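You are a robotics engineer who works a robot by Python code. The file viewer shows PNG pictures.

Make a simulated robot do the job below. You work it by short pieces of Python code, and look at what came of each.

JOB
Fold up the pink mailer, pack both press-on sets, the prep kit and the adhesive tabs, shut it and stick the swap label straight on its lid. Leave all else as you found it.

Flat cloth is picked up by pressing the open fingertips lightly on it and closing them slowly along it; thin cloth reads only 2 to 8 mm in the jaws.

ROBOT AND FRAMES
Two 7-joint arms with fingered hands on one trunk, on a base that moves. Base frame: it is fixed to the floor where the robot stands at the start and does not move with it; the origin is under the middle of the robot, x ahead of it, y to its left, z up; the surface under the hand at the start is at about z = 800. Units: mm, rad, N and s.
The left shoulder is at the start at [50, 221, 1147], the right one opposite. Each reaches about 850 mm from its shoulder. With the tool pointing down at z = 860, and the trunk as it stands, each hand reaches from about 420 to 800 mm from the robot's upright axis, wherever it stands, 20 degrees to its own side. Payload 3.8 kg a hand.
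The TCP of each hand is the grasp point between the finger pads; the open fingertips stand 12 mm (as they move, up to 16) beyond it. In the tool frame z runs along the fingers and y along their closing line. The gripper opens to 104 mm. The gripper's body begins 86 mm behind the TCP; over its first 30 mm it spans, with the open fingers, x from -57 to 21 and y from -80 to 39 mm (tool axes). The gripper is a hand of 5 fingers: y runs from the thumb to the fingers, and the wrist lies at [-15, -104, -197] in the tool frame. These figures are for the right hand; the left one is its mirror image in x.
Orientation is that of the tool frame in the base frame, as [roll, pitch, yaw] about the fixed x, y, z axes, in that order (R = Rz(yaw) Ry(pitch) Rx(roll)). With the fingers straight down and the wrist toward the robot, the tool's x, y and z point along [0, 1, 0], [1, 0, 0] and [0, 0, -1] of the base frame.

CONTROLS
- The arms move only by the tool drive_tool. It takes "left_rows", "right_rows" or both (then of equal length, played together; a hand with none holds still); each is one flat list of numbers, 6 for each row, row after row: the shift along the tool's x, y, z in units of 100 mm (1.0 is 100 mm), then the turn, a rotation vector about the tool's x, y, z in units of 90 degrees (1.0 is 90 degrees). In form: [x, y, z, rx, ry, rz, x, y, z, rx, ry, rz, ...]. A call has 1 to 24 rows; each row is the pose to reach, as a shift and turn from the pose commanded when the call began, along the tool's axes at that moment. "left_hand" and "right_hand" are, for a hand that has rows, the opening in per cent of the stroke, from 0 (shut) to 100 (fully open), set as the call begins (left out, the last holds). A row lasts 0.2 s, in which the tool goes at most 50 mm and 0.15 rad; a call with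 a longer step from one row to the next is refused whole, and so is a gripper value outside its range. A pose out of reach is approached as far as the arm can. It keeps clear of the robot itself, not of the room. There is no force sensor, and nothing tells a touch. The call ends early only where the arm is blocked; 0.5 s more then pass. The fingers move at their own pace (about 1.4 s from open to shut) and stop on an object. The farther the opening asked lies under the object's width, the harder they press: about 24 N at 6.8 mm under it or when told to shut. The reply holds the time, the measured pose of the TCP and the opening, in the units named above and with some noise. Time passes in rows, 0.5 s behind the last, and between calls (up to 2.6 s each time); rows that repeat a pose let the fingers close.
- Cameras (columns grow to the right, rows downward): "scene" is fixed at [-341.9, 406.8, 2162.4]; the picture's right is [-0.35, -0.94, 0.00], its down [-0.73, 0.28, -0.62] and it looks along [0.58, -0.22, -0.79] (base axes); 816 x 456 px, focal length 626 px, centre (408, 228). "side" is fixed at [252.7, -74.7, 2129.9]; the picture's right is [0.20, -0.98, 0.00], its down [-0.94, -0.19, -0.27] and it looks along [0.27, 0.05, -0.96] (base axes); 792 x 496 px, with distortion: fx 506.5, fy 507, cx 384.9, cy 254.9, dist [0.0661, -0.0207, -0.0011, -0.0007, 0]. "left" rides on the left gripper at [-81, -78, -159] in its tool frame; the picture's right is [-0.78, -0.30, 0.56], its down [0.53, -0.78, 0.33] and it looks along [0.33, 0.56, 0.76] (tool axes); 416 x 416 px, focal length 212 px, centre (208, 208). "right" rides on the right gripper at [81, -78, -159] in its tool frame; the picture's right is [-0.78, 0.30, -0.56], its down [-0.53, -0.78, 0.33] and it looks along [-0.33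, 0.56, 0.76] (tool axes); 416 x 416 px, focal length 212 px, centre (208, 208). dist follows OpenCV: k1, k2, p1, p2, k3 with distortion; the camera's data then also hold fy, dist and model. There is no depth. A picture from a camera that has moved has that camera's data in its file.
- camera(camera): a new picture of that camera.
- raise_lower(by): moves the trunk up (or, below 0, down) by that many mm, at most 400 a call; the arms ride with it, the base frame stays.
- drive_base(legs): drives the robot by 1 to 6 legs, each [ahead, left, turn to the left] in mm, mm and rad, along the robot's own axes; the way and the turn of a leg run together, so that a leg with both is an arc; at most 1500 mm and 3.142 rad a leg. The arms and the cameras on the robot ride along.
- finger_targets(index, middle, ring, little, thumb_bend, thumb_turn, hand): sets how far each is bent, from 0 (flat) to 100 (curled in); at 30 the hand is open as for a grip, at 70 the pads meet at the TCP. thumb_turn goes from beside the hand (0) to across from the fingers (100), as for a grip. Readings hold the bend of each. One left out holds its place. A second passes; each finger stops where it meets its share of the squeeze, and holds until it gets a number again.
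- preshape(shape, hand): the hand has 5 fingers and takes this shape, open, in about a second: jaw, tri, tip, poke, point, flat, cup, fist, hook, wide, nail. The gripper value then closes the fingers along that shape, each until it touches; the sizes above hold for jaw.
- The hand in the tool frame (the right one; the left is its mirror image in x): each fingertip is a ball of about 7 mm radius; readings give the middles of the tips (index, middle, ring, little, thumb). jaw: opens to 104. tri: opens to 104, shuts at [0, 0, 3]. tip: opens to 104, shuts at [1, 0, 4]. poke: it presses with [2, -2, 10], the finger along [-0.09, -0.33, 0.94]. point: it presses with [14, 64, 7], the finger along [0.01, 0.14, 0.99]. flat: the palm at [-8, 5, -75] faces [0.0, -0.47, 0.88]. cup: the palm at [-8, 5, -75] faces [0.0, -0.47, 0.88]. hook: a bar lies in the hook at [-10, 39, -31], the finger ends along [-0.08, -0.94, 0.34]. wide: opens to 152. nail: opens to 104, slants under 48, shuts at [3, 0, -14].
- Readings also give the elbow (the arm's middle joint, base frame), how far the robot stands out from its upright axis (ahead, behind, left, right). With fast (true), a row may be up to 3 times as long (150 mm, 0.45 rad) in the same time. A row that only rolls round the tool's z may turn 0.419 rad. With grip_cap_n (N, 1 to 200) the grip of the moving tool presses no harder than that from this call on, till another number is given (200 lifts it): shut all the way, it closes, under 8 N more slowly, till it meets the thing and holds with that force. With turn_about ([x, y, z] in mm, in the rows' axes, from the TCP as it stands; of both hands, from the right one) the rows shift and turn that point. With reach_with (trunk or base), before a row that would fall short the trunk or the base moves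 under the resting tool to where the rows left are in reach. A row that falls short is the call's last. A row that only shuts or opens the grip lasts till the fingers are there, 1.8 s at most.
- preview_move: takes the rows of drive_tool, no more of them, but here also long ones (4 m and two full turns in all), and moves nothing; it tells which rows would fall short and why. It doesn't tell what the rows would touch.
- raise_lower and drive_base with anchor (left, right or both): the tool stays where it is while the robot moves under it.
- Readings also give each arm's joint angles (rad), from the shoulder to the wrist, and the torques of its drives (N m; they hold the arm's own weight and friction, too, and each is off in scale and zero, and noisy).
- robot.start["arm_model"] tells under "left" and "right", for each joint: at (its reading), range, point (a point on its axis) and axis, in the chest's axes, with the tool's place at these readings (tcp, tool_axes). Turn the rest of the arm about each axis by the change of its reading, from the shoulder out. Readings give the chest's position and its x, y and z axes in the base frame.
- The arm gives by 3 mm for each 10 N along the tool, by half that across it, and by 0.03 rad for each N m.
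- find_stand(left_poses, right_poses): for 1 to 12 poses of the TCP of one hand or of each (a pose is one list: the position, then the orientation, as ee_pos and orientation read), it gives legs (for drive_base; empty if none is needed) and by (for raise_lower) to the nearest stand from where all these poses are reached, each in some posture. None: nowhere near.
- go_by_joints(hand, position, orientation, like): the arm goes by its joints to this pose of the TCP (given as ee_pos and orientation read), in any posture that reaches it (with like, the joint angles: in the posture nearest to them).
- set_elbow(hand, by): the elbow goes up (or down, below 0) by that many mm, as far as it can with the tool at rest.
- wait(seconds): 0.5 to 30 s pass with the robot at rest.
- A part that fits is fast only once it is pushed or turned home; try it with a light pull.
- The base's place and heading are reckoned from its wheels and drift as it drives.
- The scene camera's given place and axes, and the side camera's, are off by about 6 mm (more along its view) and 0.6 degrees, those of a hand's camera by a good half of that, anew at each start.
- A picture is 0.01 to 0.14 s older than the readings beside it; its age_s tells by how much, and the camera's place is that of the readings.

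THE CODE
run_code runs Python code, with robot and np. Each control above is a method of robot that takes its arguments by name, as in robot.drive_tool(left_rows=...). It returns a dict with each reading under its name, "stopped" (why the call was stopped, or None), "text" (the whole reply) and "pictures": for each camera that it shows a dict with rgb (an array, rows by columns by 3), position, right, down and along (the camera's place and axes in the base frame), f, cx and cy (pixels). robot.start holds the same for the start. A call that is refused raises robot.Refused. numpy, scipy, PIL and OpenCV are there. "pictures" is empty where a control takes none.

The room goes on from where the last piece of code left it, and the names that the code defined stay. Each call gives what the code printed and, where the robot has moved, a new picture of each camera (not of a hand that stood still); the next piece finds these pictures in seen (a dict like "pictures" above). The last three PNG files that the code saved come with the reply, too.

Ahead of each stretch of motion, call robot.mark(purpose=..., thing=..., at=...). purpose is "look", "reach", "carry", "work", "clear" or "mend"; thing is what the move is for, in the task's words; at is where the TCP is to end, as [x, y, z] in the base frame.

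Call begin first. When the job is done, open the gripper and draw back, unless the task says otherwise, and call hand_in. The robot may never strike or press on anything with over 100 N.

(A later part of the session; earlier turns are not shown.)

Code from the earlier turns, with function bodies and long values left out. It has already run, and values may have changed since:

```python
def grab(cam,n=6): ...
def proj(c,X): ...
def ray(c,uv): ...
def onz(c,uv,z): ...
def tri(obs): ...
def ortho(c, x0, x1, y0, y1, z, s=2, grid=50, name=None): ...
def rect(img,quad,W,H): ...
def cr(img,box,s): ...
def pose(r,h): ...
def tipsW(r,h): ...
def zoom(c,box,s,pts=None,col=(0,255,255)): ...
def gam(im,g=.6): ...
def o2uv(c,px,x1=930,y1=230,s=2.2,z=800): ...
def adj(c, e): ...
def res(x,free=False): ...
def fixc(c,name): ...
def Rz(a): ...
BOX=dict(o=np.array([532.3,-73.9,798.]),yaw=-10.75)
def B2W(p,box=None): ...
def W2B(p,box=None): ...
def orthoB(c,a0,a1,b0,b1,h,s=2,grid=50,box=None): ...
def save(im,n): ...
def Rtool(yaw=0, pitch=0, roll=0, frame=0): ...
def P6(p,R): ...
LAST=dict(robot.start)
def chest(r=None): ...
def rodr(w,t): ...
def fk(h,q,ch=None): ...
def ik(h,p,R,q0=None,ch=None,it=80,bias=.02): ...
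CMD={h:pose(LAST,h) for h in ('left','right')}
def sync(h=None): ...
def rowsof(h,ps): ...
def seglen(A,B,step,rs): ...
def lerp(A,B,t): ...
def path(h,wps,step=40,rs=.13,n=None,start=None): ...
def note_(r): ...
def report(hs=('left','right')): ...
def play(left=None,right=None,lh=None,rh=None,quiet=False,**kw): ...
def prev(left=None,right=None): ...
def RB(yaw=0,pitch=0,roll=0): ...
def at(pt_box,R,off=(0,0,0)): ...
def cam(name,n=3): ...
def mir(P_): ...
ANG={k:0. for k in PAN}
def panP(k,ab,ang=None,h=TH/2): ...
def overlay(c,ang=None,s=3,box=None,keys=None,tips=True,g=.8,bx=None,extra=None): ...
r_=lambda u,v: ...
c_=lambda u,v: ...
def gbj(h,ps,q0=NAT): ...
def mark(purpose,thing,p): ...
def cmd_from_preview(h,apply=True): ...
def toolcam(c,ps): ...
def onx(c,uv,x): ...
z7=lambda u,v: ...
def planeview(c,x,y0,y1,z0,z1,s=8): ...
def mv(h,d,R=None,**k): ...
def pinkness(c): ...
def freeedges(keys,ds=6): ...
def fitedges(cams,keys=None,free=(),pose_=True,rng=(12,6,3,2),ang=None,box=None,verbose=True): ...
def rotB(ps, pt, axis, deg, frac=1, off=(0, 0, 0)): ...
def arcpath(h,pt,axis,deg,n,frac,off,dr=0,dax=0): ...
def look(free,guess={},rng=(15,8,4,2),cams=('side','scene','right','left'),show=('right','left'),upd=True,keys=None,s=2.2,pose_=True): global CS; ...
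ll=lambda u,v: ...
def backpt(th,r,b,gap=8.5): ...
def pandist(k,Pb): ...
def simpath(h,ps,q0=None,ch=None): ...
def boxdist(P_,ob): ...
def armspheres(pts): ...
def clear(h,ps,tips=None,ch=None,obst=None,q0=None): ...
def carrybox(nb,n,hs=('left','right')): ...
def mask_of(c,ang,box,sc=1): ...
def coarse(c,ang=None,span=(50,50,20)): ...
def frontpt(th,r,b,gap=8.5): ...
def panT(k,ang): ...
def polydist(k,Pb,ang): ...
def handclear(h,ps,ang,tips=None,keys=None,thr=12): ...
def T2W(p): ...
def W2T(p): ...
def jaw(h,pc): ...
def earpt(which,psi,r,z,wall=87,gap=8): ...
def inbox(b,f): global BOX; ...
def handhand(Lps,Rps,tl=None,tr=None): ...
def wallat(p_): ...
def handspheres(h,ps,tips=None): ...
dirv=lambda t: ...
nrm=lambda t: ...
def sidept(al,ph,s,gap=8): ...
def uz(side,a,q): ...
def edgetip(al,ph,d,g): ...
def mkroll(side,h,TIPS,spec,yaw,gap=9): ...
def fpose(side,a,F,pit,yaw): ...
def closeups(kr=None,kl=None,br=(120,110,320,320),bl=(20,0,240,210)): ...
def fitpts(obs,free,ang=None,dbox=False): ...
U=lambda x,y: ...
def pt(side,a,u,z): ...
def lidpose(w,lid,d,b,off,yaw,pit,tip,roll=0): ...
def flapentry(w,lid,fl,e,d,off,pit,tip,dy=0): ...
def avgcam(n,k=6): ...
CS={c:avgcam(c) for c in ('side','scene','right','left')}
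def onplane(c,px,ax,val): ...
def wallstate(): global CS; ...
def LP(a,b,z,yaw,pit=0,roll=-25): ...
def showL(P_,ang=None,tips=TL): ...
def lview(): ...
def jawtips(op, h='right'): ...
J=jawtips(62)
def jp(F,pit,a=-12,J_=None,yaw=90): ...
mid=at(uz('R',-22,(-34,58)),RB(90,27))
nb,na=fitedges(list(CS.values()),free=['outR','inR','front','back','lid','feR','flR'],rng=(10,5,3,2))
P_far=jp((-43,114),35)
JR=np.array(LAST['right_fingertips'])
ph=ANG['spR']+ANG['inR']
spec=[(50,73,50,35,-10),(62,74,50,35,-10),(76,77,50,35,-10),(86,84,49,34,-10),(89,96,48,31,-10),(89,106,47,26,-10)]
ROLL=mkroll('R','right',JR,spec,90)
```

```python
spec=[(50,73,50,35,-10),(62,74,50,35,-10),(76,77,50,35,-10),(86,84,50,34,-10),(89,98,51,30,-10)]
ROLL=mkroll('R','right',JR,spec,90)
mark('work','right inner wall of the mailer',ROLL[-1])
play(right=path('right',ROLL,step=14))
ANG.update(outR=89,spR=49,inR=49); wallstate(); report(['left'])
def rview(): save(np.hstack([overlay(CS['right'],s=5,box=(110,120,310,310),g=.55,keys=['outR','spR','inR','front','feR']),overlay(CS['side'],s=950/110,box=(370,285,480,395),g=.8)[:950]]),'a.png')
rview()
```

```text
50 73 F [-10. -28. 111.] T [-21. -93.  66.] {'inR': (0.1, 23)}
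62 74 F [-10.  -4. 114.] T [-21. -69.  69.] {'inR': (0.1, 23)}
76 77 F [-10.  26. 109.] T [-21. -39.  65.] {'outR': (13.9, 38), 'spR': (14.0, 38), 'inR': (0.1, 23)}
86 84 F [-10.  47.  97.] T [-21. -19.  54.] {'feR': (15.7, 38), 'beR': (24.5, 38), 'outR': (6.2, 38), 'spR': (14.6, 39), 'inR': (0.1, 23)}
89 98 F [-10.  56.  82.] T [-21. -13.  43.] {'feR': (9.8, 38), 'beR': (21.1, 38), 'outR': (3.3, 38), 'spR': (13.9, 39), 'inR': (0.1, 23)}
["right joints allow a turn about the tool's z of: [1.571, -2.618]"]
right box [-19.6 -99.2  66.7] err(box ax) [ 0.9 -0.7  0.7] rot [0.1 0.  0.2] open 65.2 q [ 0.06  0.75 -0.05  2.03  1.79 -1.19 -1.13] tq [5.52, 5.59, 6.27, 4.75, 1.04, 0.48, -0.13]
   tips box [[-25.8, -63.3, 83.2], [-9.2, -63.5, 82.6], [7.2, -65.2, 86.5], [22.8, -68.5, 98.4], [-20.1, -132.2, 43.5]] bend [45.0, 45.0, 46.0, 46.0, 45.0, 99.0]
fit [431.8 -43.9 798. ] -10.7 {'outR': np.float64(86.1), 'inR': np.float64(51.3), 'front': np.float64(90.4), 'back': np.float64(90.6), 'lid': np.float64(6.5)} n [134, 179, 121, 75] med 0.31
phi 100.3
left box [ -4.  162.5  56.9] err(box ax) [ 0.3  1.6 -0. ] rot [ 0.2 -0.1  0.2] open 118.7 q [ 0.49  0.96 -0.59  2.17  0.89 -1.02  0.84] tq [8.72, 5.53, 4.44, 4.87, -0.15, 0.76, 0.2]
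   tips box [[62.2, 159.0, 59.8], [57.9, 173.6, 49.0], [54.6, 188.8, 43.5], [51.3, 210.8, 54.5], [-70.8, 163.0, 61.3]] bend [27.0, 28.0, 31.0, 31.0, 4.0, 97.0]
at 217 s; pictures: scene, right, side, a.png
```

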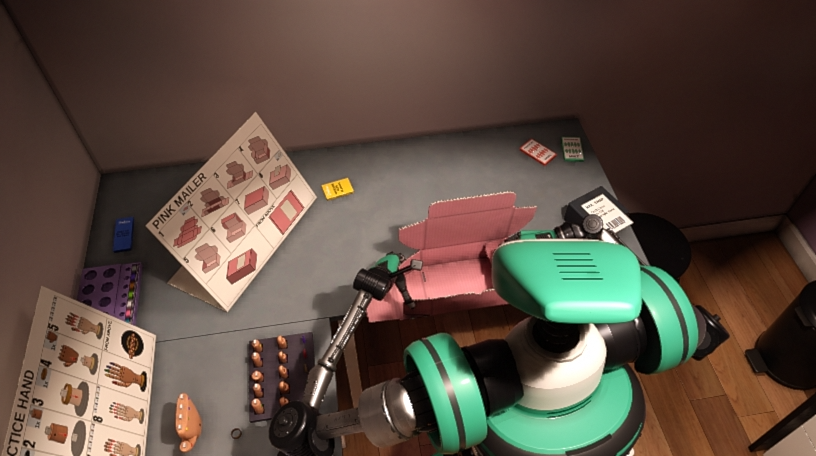

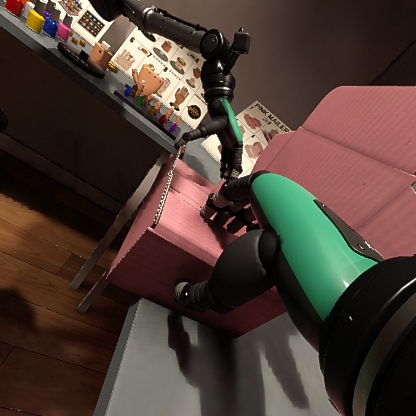

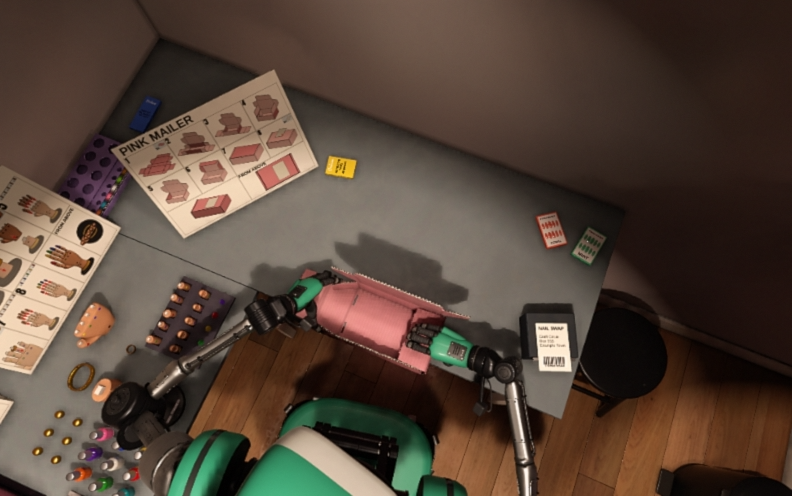

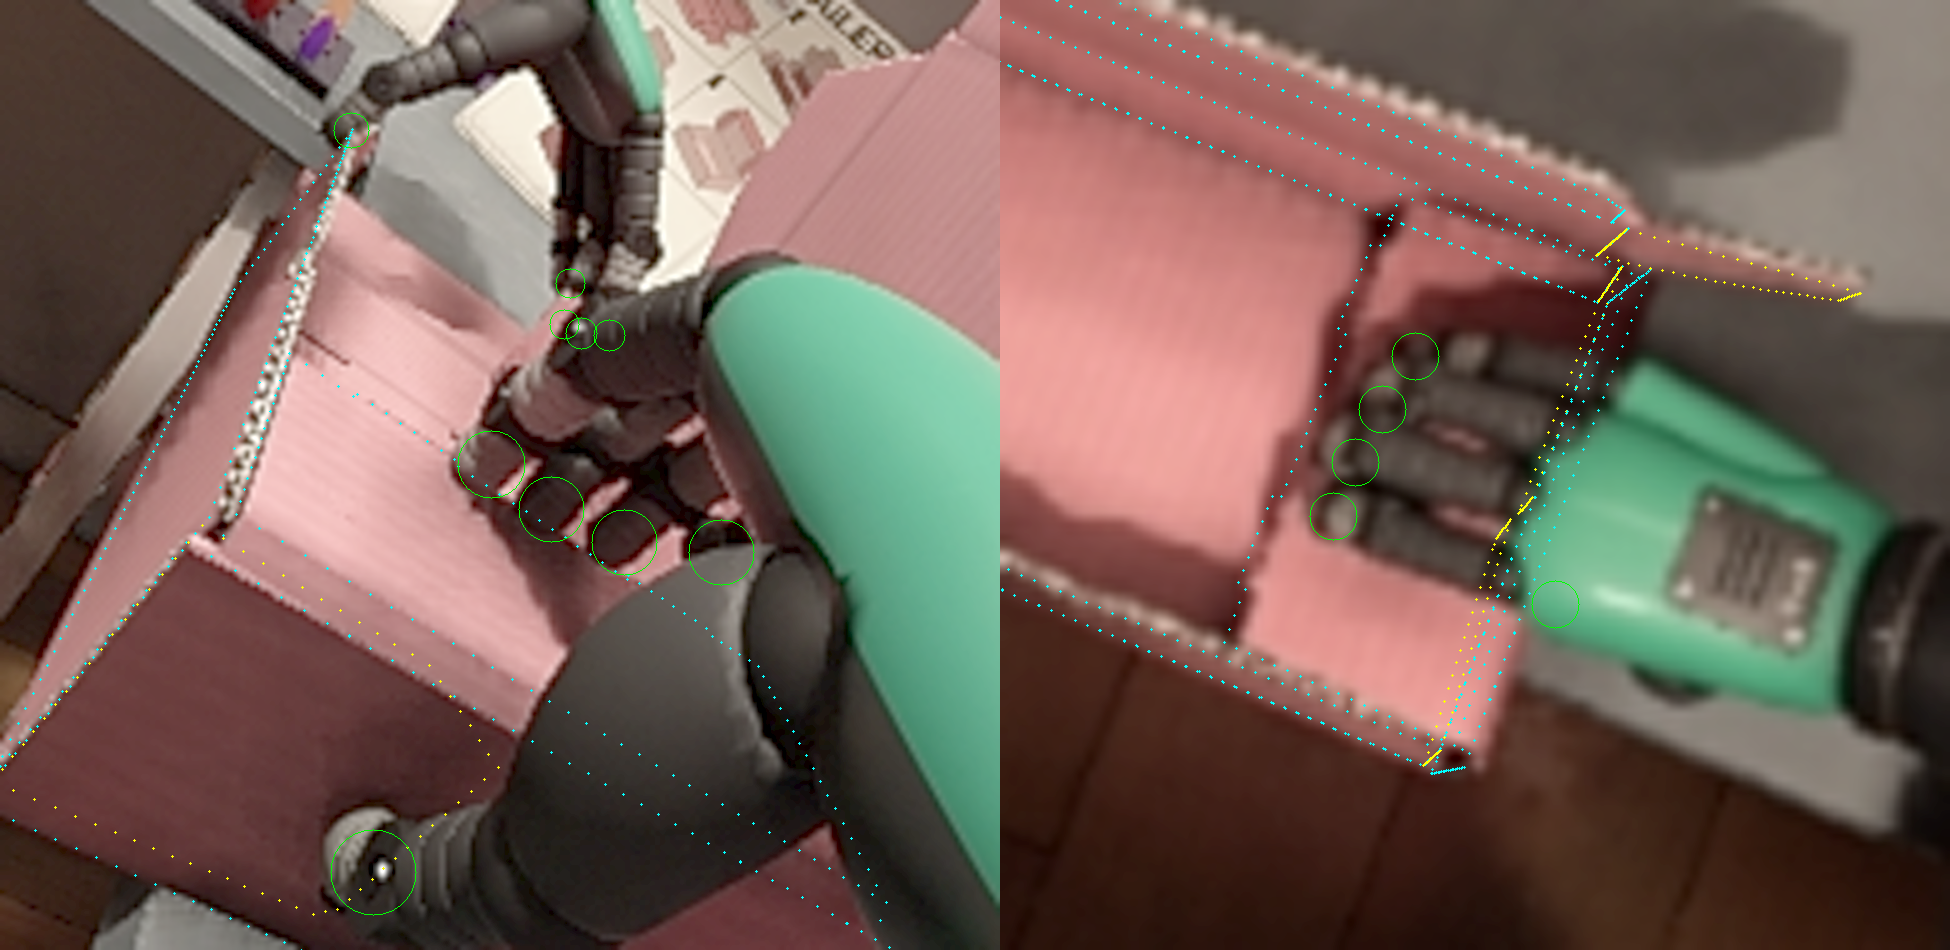

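```python
def tp(side,op,T,pit,a=-10.5,yaw=None):
    # pose with the thumb's middle at T=(u,z) for opening op; a: place of the middle finger
    h='right' if side=='R' else 'left'; yaw=yaw if yaw is not None else (90 if side=='R' else -90)
    return at(uz(side,a,T),RB(yaw,pit),[-11 if side=='R' else 11,-(op/2+8),3.5])
mark('work','right inner wall of the mailer',tp('R',38,(-11,42),5))
play(right=path('right',[tp('R',64,(-12,44),22)],rs=.08),quiet=True)
play(right=path('right',[tp('R',52,(-12,44),12)],rs=.09),rh=34,quiet=True)
play(right=path('right',[tp('R',38,(-11,42),5)],rs=.07),rh=25)
ANG.update(outR=88,spR=70,inR=70); wallstate(); rview()
save(overlay(CS['left'],s=6,box=(300,60,416,240),g=.5,keys=['outR','spR','inR','base']),'b.png')
```

```text
["right joints allow a turn about the tool's z of: [2.269, -2.793]"]
["right joints allow a turn about the tool's z of: [2.269, -2.793]"]
["right joints allow a turn about the tool's z of: [2.443, -2.967]"]
right box [ -20.8 -103.2   47.1] err(box ax) [ 0.7 -0.3 -0.7] rot [ 0.   0.1 -0.2] open 33.0 q [ 0.33  0.86 -0.33  2.12  1.41 -1.3  -0.73] tq [7.38, 4.34, 6.94, 4.17, 0.83, 0.93, -0.09]
   tips box [[-27.0, -82.2, 45.7], [-10.5, -80.3, 46.4], [6.5, -82.1, 49.7], [22.2, -82.0, 61.0], [-21.6, -119.9, 44.3]] bend [60.0, 59.0, 60.0, 60.0, 59.0, 100.0]
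fit [433.5 -38.2 798. ] -11.41 {'outR': np.float64(82.1), 'inR': np.float64(72.7), 'front': np.float64(89.6), 'back': np.float64(90.9), 'lid': np.float64(6.4)} n [133, 177, 108, 67] med 0.32
phi 142.7
at 219 s; pictures: scene, right, side, a.png, b.png
```

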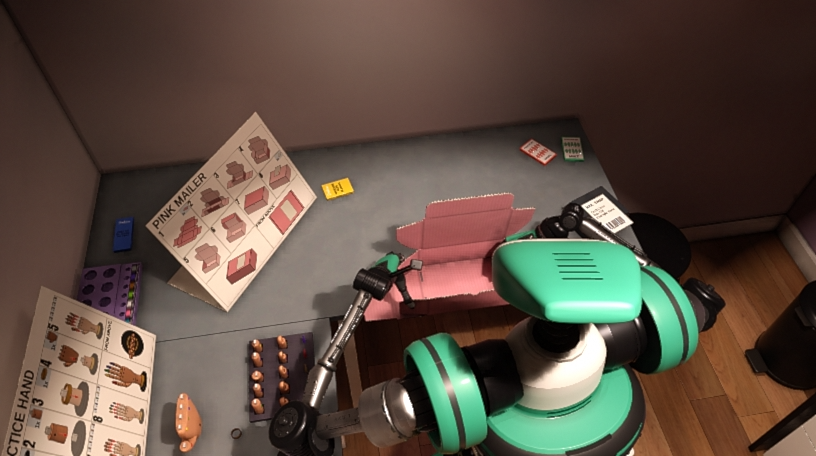

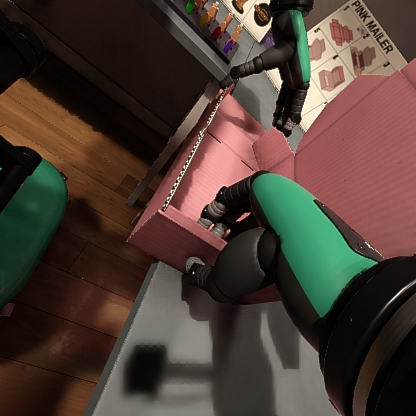

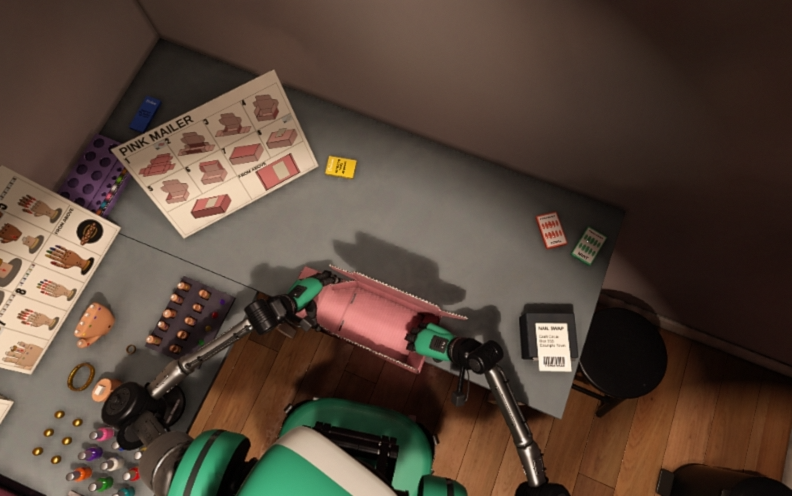

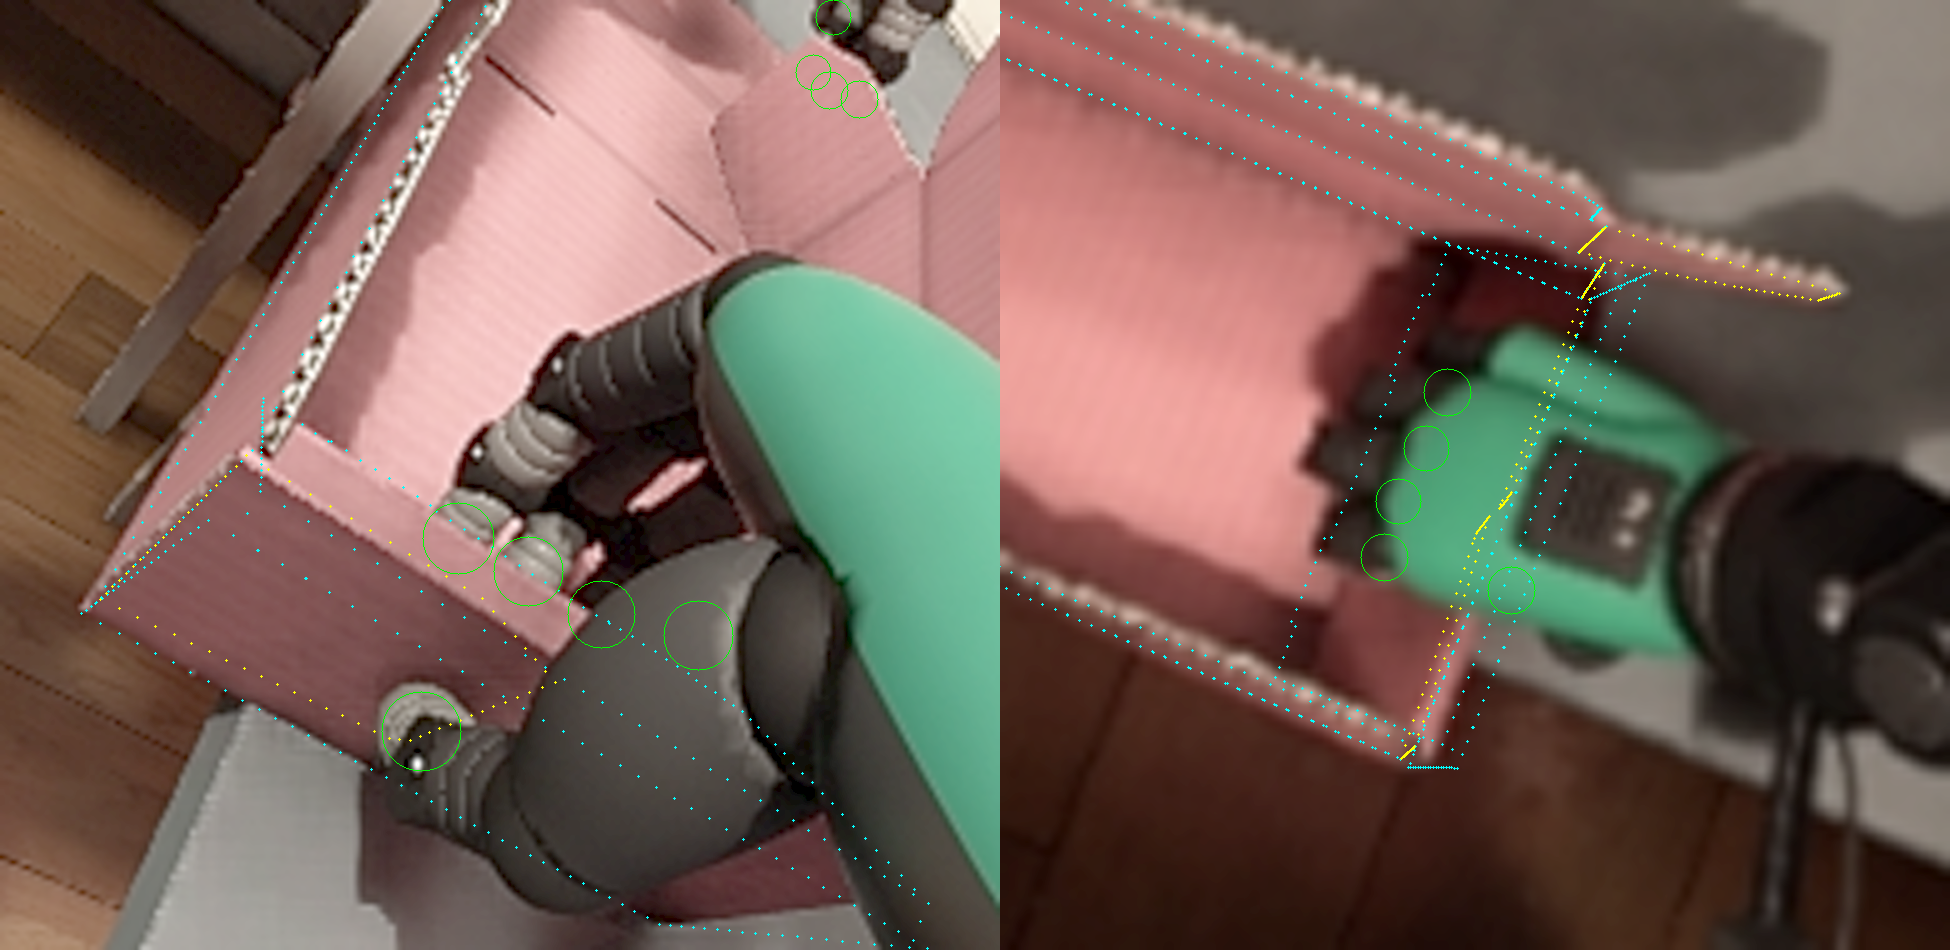

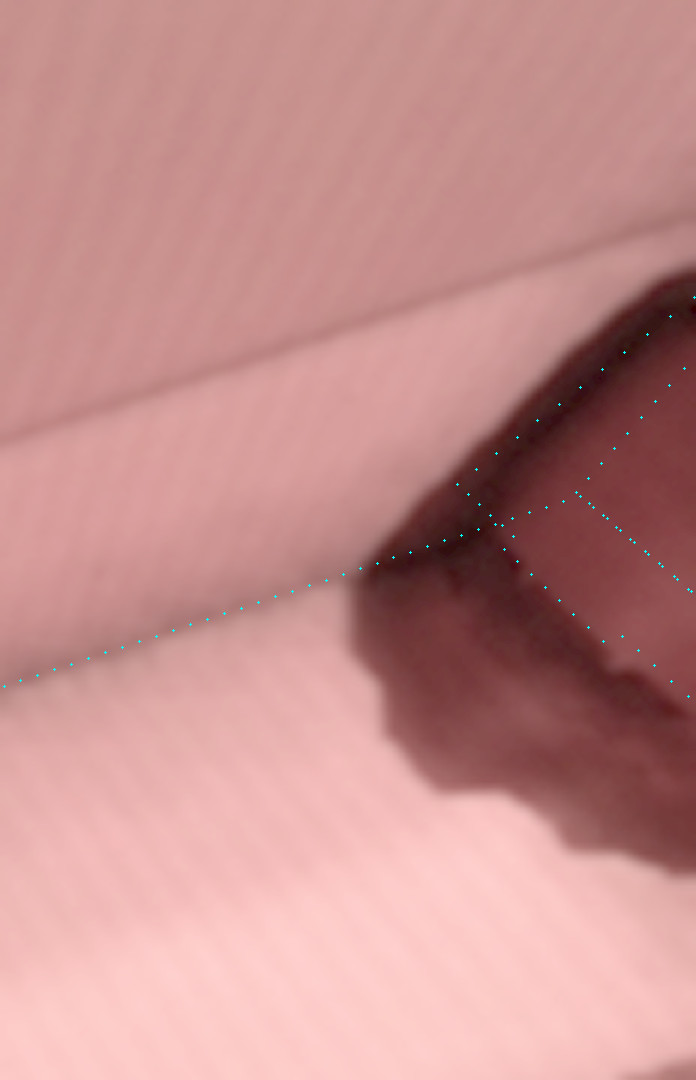

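```python
ANG.update(outR=90,spR=74,inR=74)
nb,na=fitedges(list(CS.values()),free=['outR','inR','front','back','lid'],rng=(4,3,2)); BOX.update(nb); ANG.update(na)
report(['right'])
play(right=path('right',[tp('R',21,(-10,39),1)],rs=.07),rh=16)
ANG.update(outR=90,spR=83,inR=83); wallstate(); rview()
save(overlay(CS['left'],s=6,box=(300,60,416,240),g=.5,keys=['outR','spR','inR','base']),'b.png')
```

```text
fit [433.4 -38.1 798. ] -11.43 {'outR': np.float64(85.1), 'inR': np.float64(79.5), 'front': np.float64(89.7), 'back': np.float64(90.8), 'lid': np.float64(6.5)} n [139, 178, 119, 69] med 0.33
right box [ -19.9 -109.5   47.1] err(box ax) [ 0.7 -0.3 -0.7] rot [ 0.   0.1 -0.2] open 33.0 q [ 0.33  0.86 -0.33  2.12  1.41 -1.3  -0.73] tq [7.38, 4.34, 6.94, 4.17, 0.83, 0.93, -0.09]
   tips box [[-26.4, -88.5, 45.7], [-9.9, -86.4, 46.4], [7.1, -88.0, 49.7], [22.8, -87.7, 61.0], [-20.6, -126.1, 44.3]] bend [60.0, 59.0, 60.0, 60.0, 59.0, 100.0]
["right joints allow a turn about the tool's z of: [2.269, -2.967]"]
right box [ -22.5 -109.9   43.9] err(box ax) [-1.   0.2  1.1] rot [ 0.  -0.2 -0.2] open 20.0 q [ 0.37  0.86 -0.38  2.14  1.34 -1.33 -0.66] tq [6.88, 4.95, 5.58, 3.56, 0.28, 0.33, -0.04]
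   tips box [[-27.2, -94.8, 40.8], [-11.7, -94.7, 41.7], [4.4, -93.6, 44.5], [20.5, -94.3, 56.2], [-23.0, -119.4, 42.9]] bend [65.0, 64.0, 64.0, 65.0, 64.0, 100.0]
fit [433.6 -35.  798. ] -12.16 {'outR': np.float64(90.0), 'inR': np.float64(85.9), 'front': np.float64(90.0), 'back': np.float64(92.4), 'lid': np.float64(6.1)} n [130, 176, 121, 57] med 0.35
phi 168.9
at 221 s; pictures: scene, right, side, a.png, b.png
```

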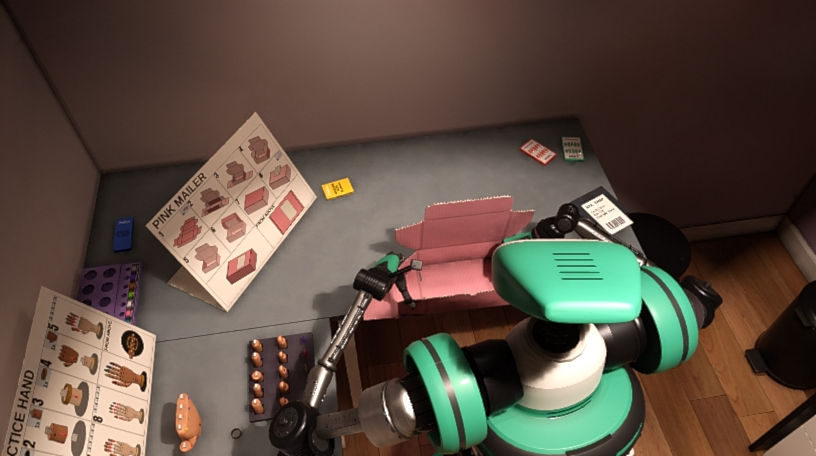

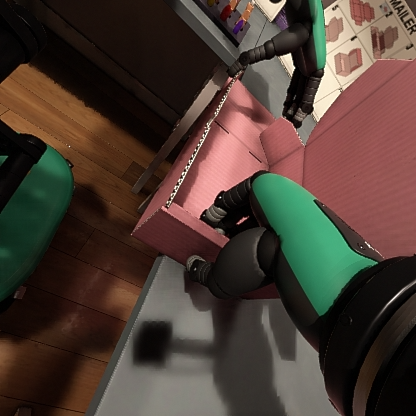

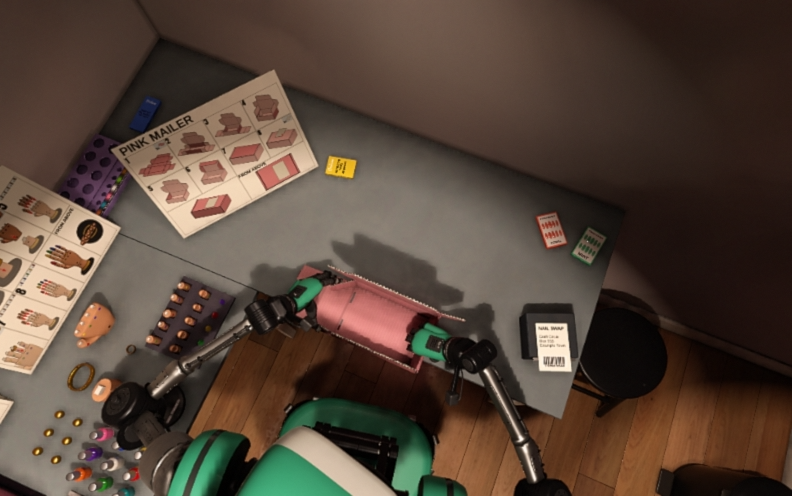

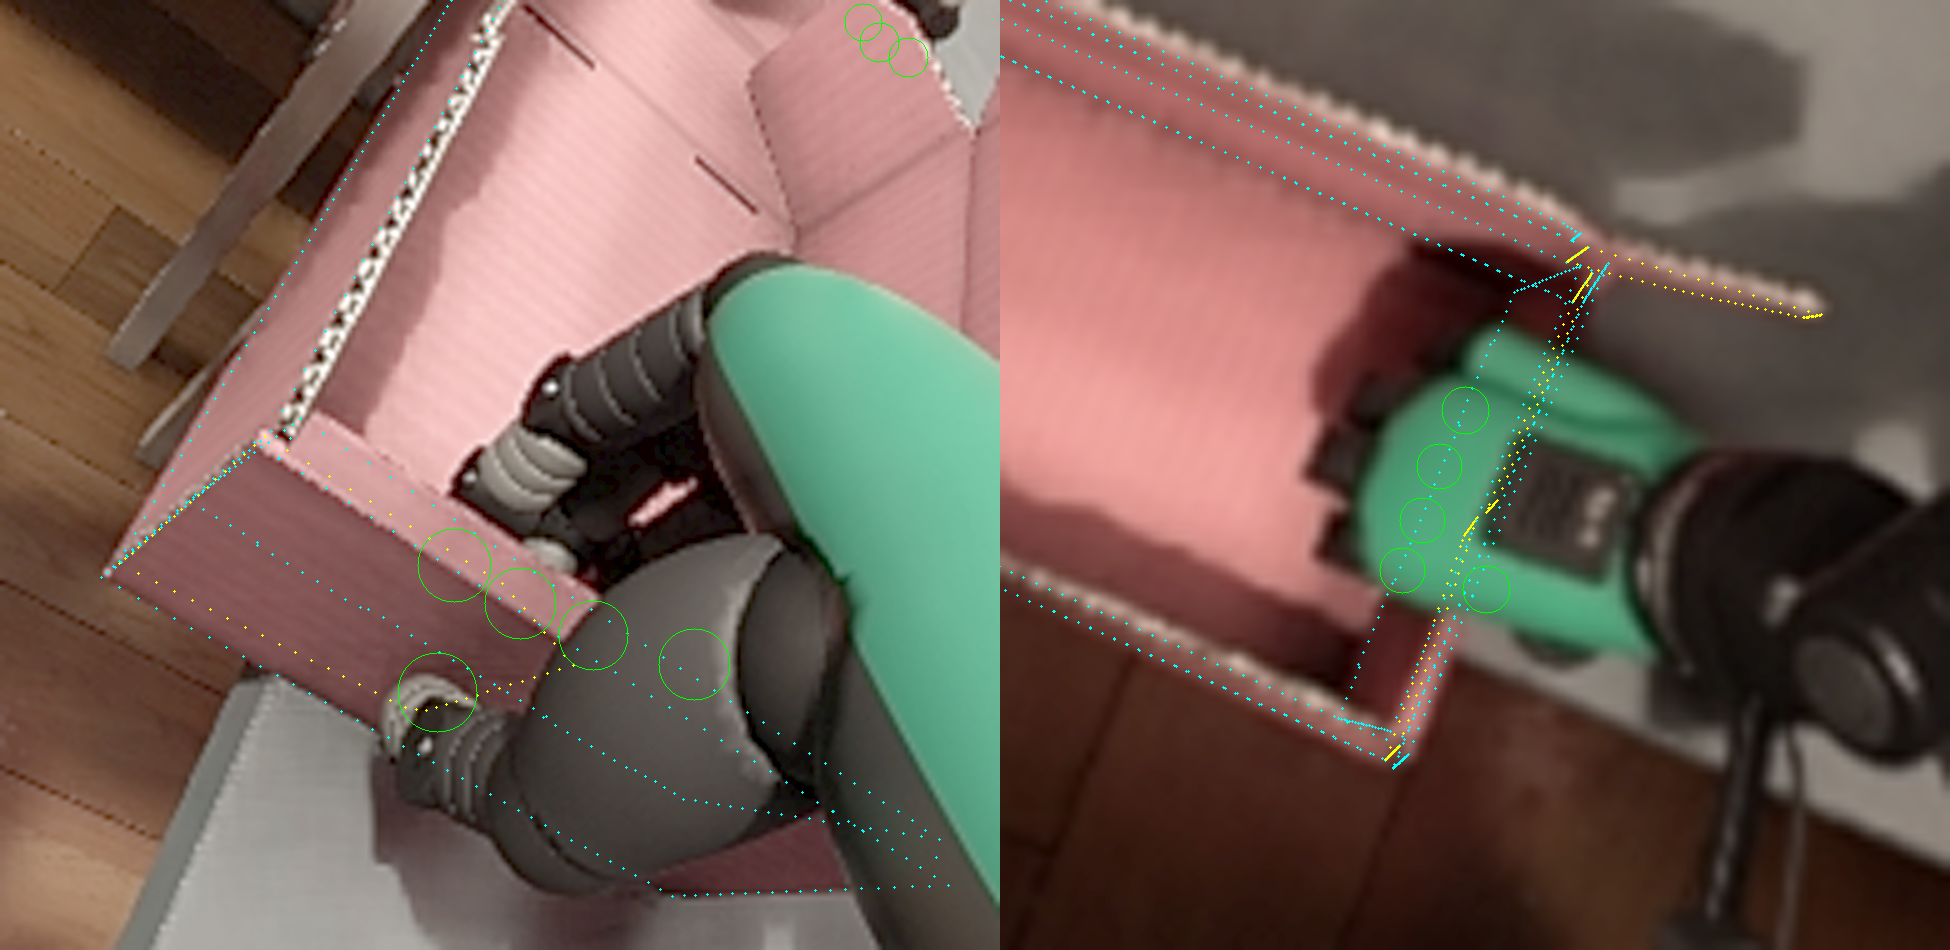

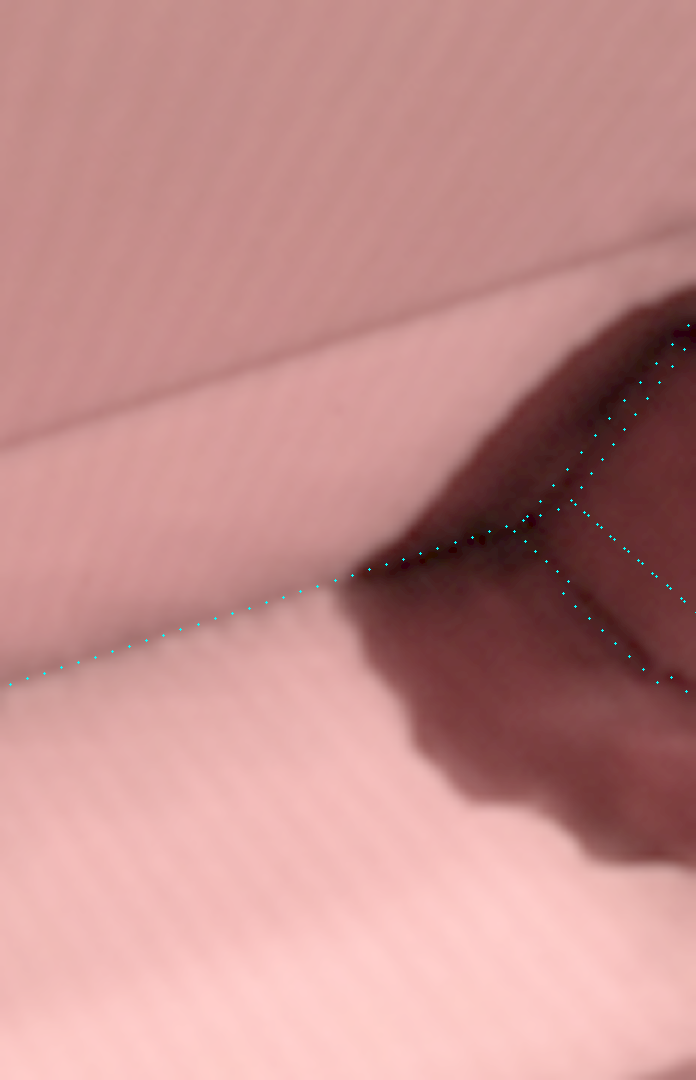

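```python
report(['right'])
P_=at(uz('R',-20,(3.5,42)),RB(90,0))
play(right=path('right',[P_],n=2)+[P_],rh=0)
ANG.update(outR=90,spR=90,inR=90); wallstate(); rview()
CS['left']=avgcam('left',8)
save(overlay(CS['left'],s=8,box=(330,100,416,220),g=.4,keys=['base'],tips=False),'b.png')
```

```text
right box [ -20.6 -113.2   43.9] err(box ax) [-1.   0.2  1.1] rot [ 0.  -0.2 -0.2] open 20.0 q [ 0.37  0.86 -0.38  2.14  1.34 -1.33 -0.66] tq [6.88, 4.95, 5.58, 3.56, 0.28, 0.33, -0.04]
   tips box [[-25.5, -98.2, 40.8], [-10.0, -97.9, 41.7], [6.1, -96.6, 44.5], [22.2, -97.1, 56.2], [-21.0, -122.7, 42.9]] bend [65.0, 64.0, 64.0, 65.0, 64.0, 100.0]
["right joints allow a turn about the tool's z of: [2.269, -2.967]"]
right box [ -20.6 -114.4   42.4] err(box ax) [-0.6  0.6  0.4] rot [ 0.  -0.   0.1] open 12.6 q [ 0.37  0.86 -0.39  2.14  1.33 -1.34 -0.65] tq [8.28, 4.4, 7.19, 4.09, 0.5, 0.64, 0.0]
   tips box [[-27.0, -102.8, 39.5], [-11.1, -102.1, 39.4], [6.2, -101.4, 43.6], [22.8, -104.1, 54.7], [-21.8, -122.1, 41.1]] bend [68.0, 67.0, 67.0, 69.0, 66.0, 100.0]
fit [435.2 -32.8 798. ] -12.55 {'outR': np.float64(90.4), 'inR': np.float64(95.8), 'front': np.float64(89.5), 'back': np.float64(92.8), 'lid': np.float64(5.9)} n [122, 179, 116, 65] med 0.29
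phi 185.8
at 222 s; pictures: scene, right, side, a.png, b.png
```

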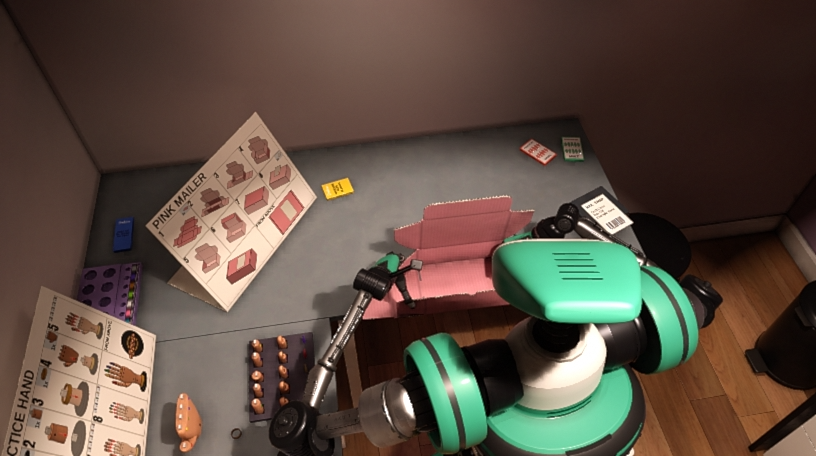

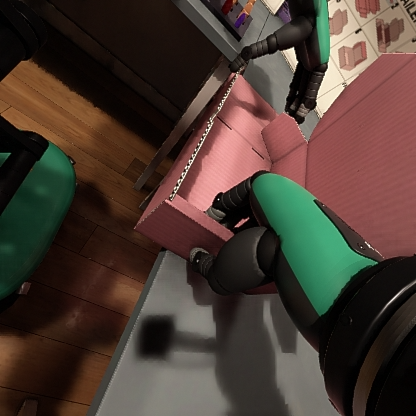

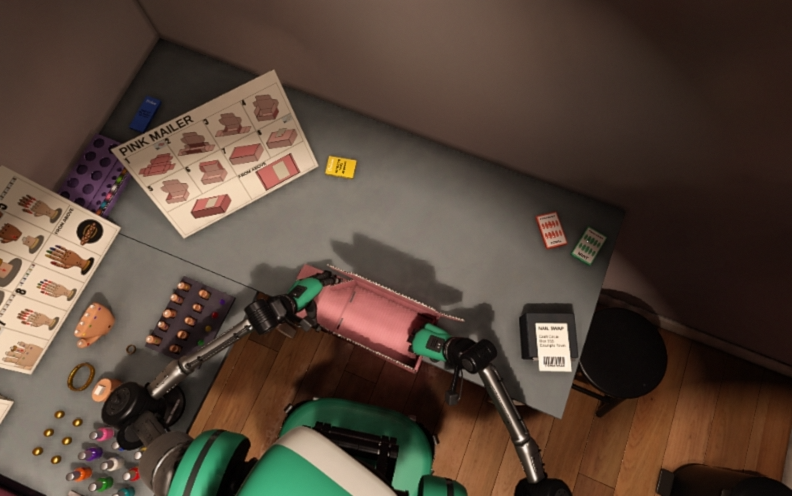

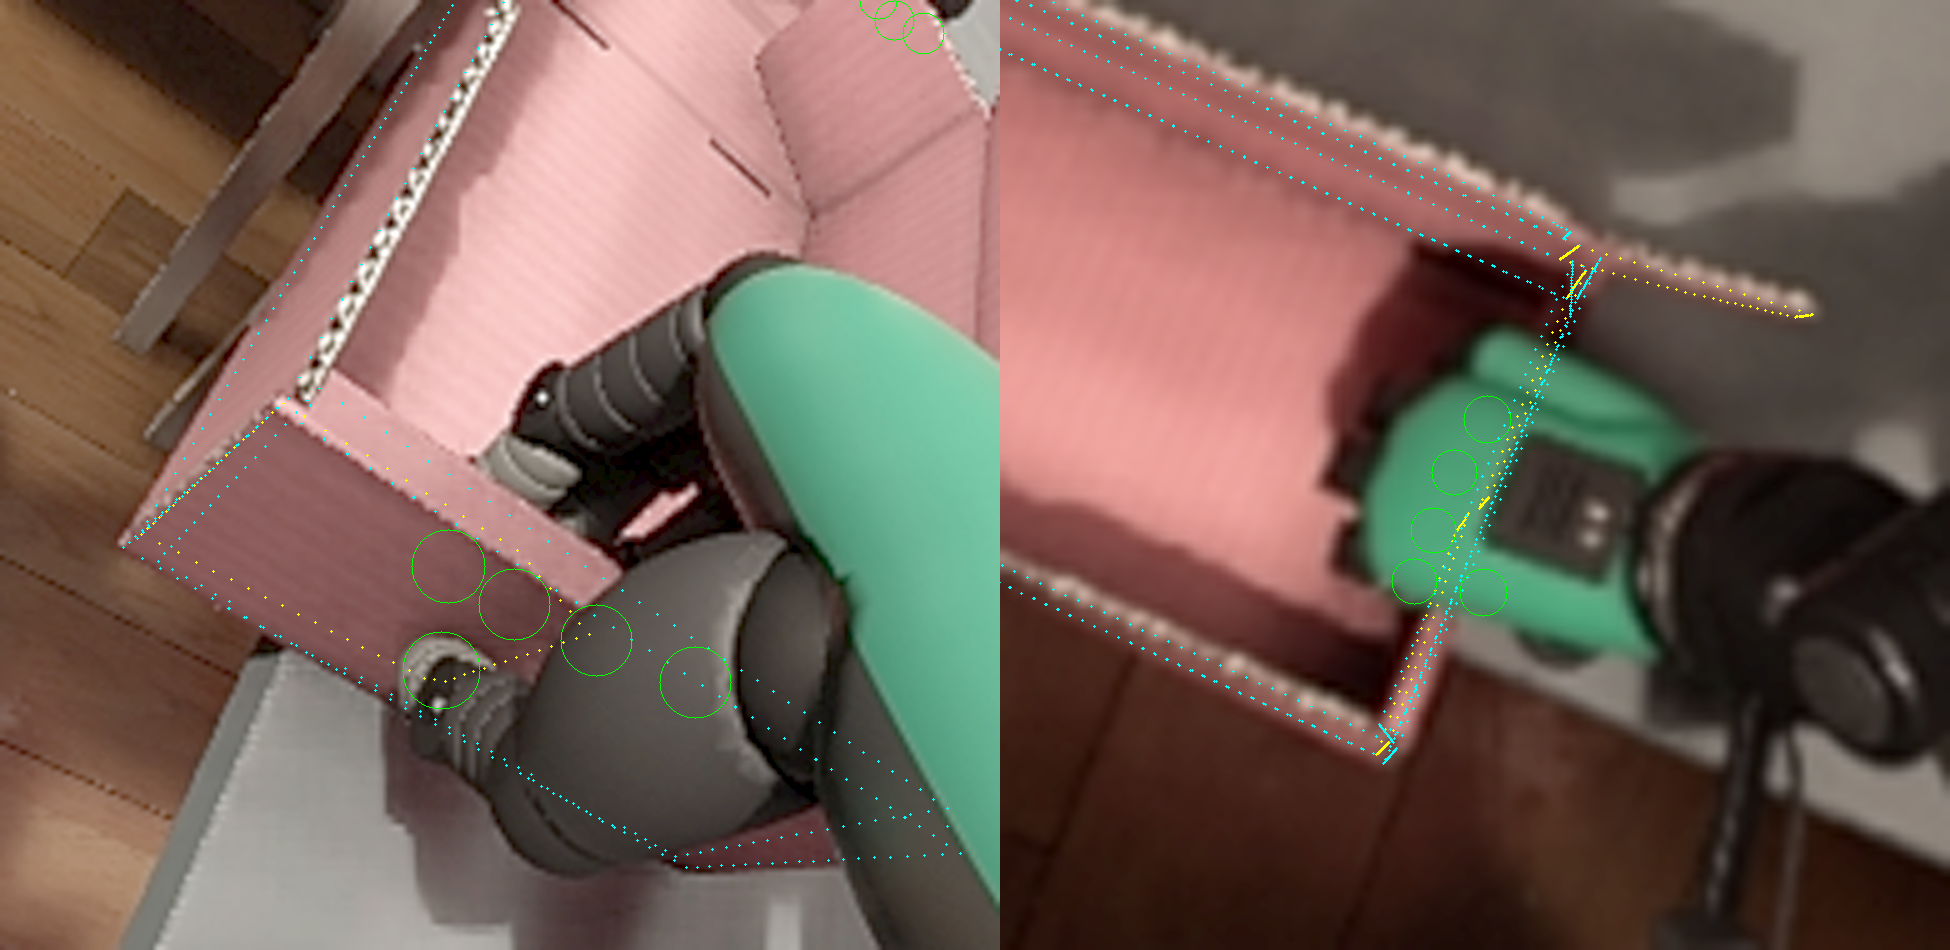

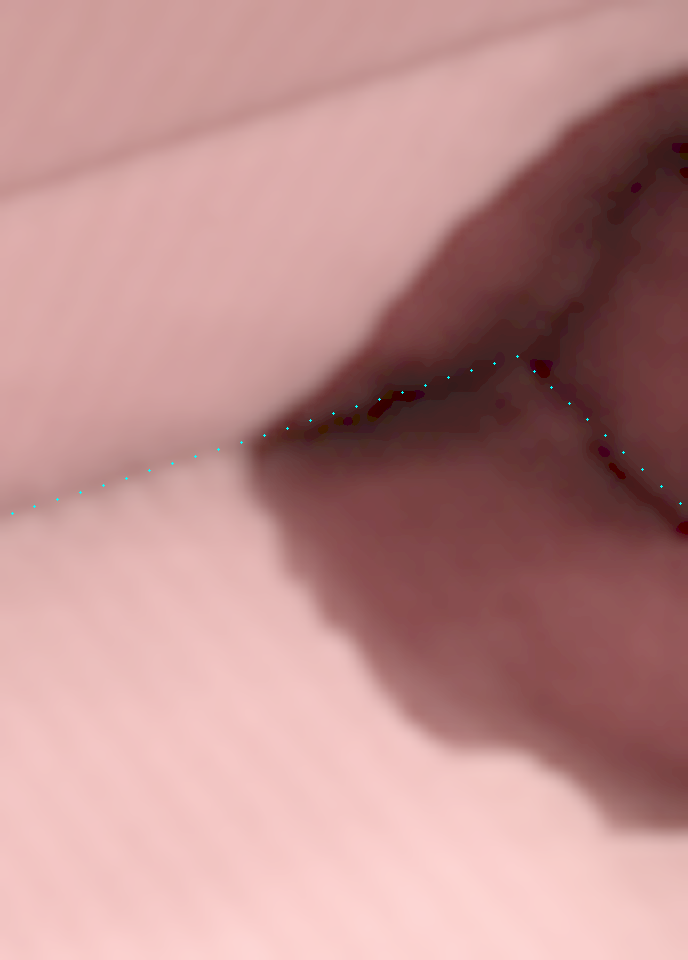

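```python
mark('clear','right side wall of the mailer',mv('right',(0,4,4))[-1])
play(right=mv('right',(0,4,4),n=2),rh=30)
wallstate(); rview()
CS['left']=avgcam('left',8)
save(overlay(CS['left'],s=8,box=(330,100,416,220),g=.4,keys=['base'],tips=False),'b.png')
```

```text
["right joints allow a turn about the tool's z of: [1.92, -2.967]"]
right box [ -21.2 -112.2   46.9] err(box ax) [-0.9  1.5  0.9] rot [-0. -0. -0.] open 22.7 q [ 0.39  0.86 -0.39  2.15  1.32 -1.35 -0.63] tq [7.56, 4.29, 7.15, 4.16, 0.55, 0.72, -0.09]
   tips box [[-28.4, -95.2, 44.5], [-10.0, -95.4, 43.9], [6.5, -96.0, 47.6], [20.6, -96.8, 58.6], [-22.1, -127.5, 44.5]] bend [63.0, 63.0, 64.0, 66.0, 62.0, 100.0]
fit [432.5 -38.8 798. ] -12.47 {'outR': np.float64(89.1), 'inR': np.float64(92.2), 'front': np.float64(89.5), 'back': np.float64(93.2), 'lid': np.float64(5.9)} n [112, 173, 123, 68] med 0.36
phi 185.1
at 224 s; pictures: scene, right, side, a.png, b.png
```

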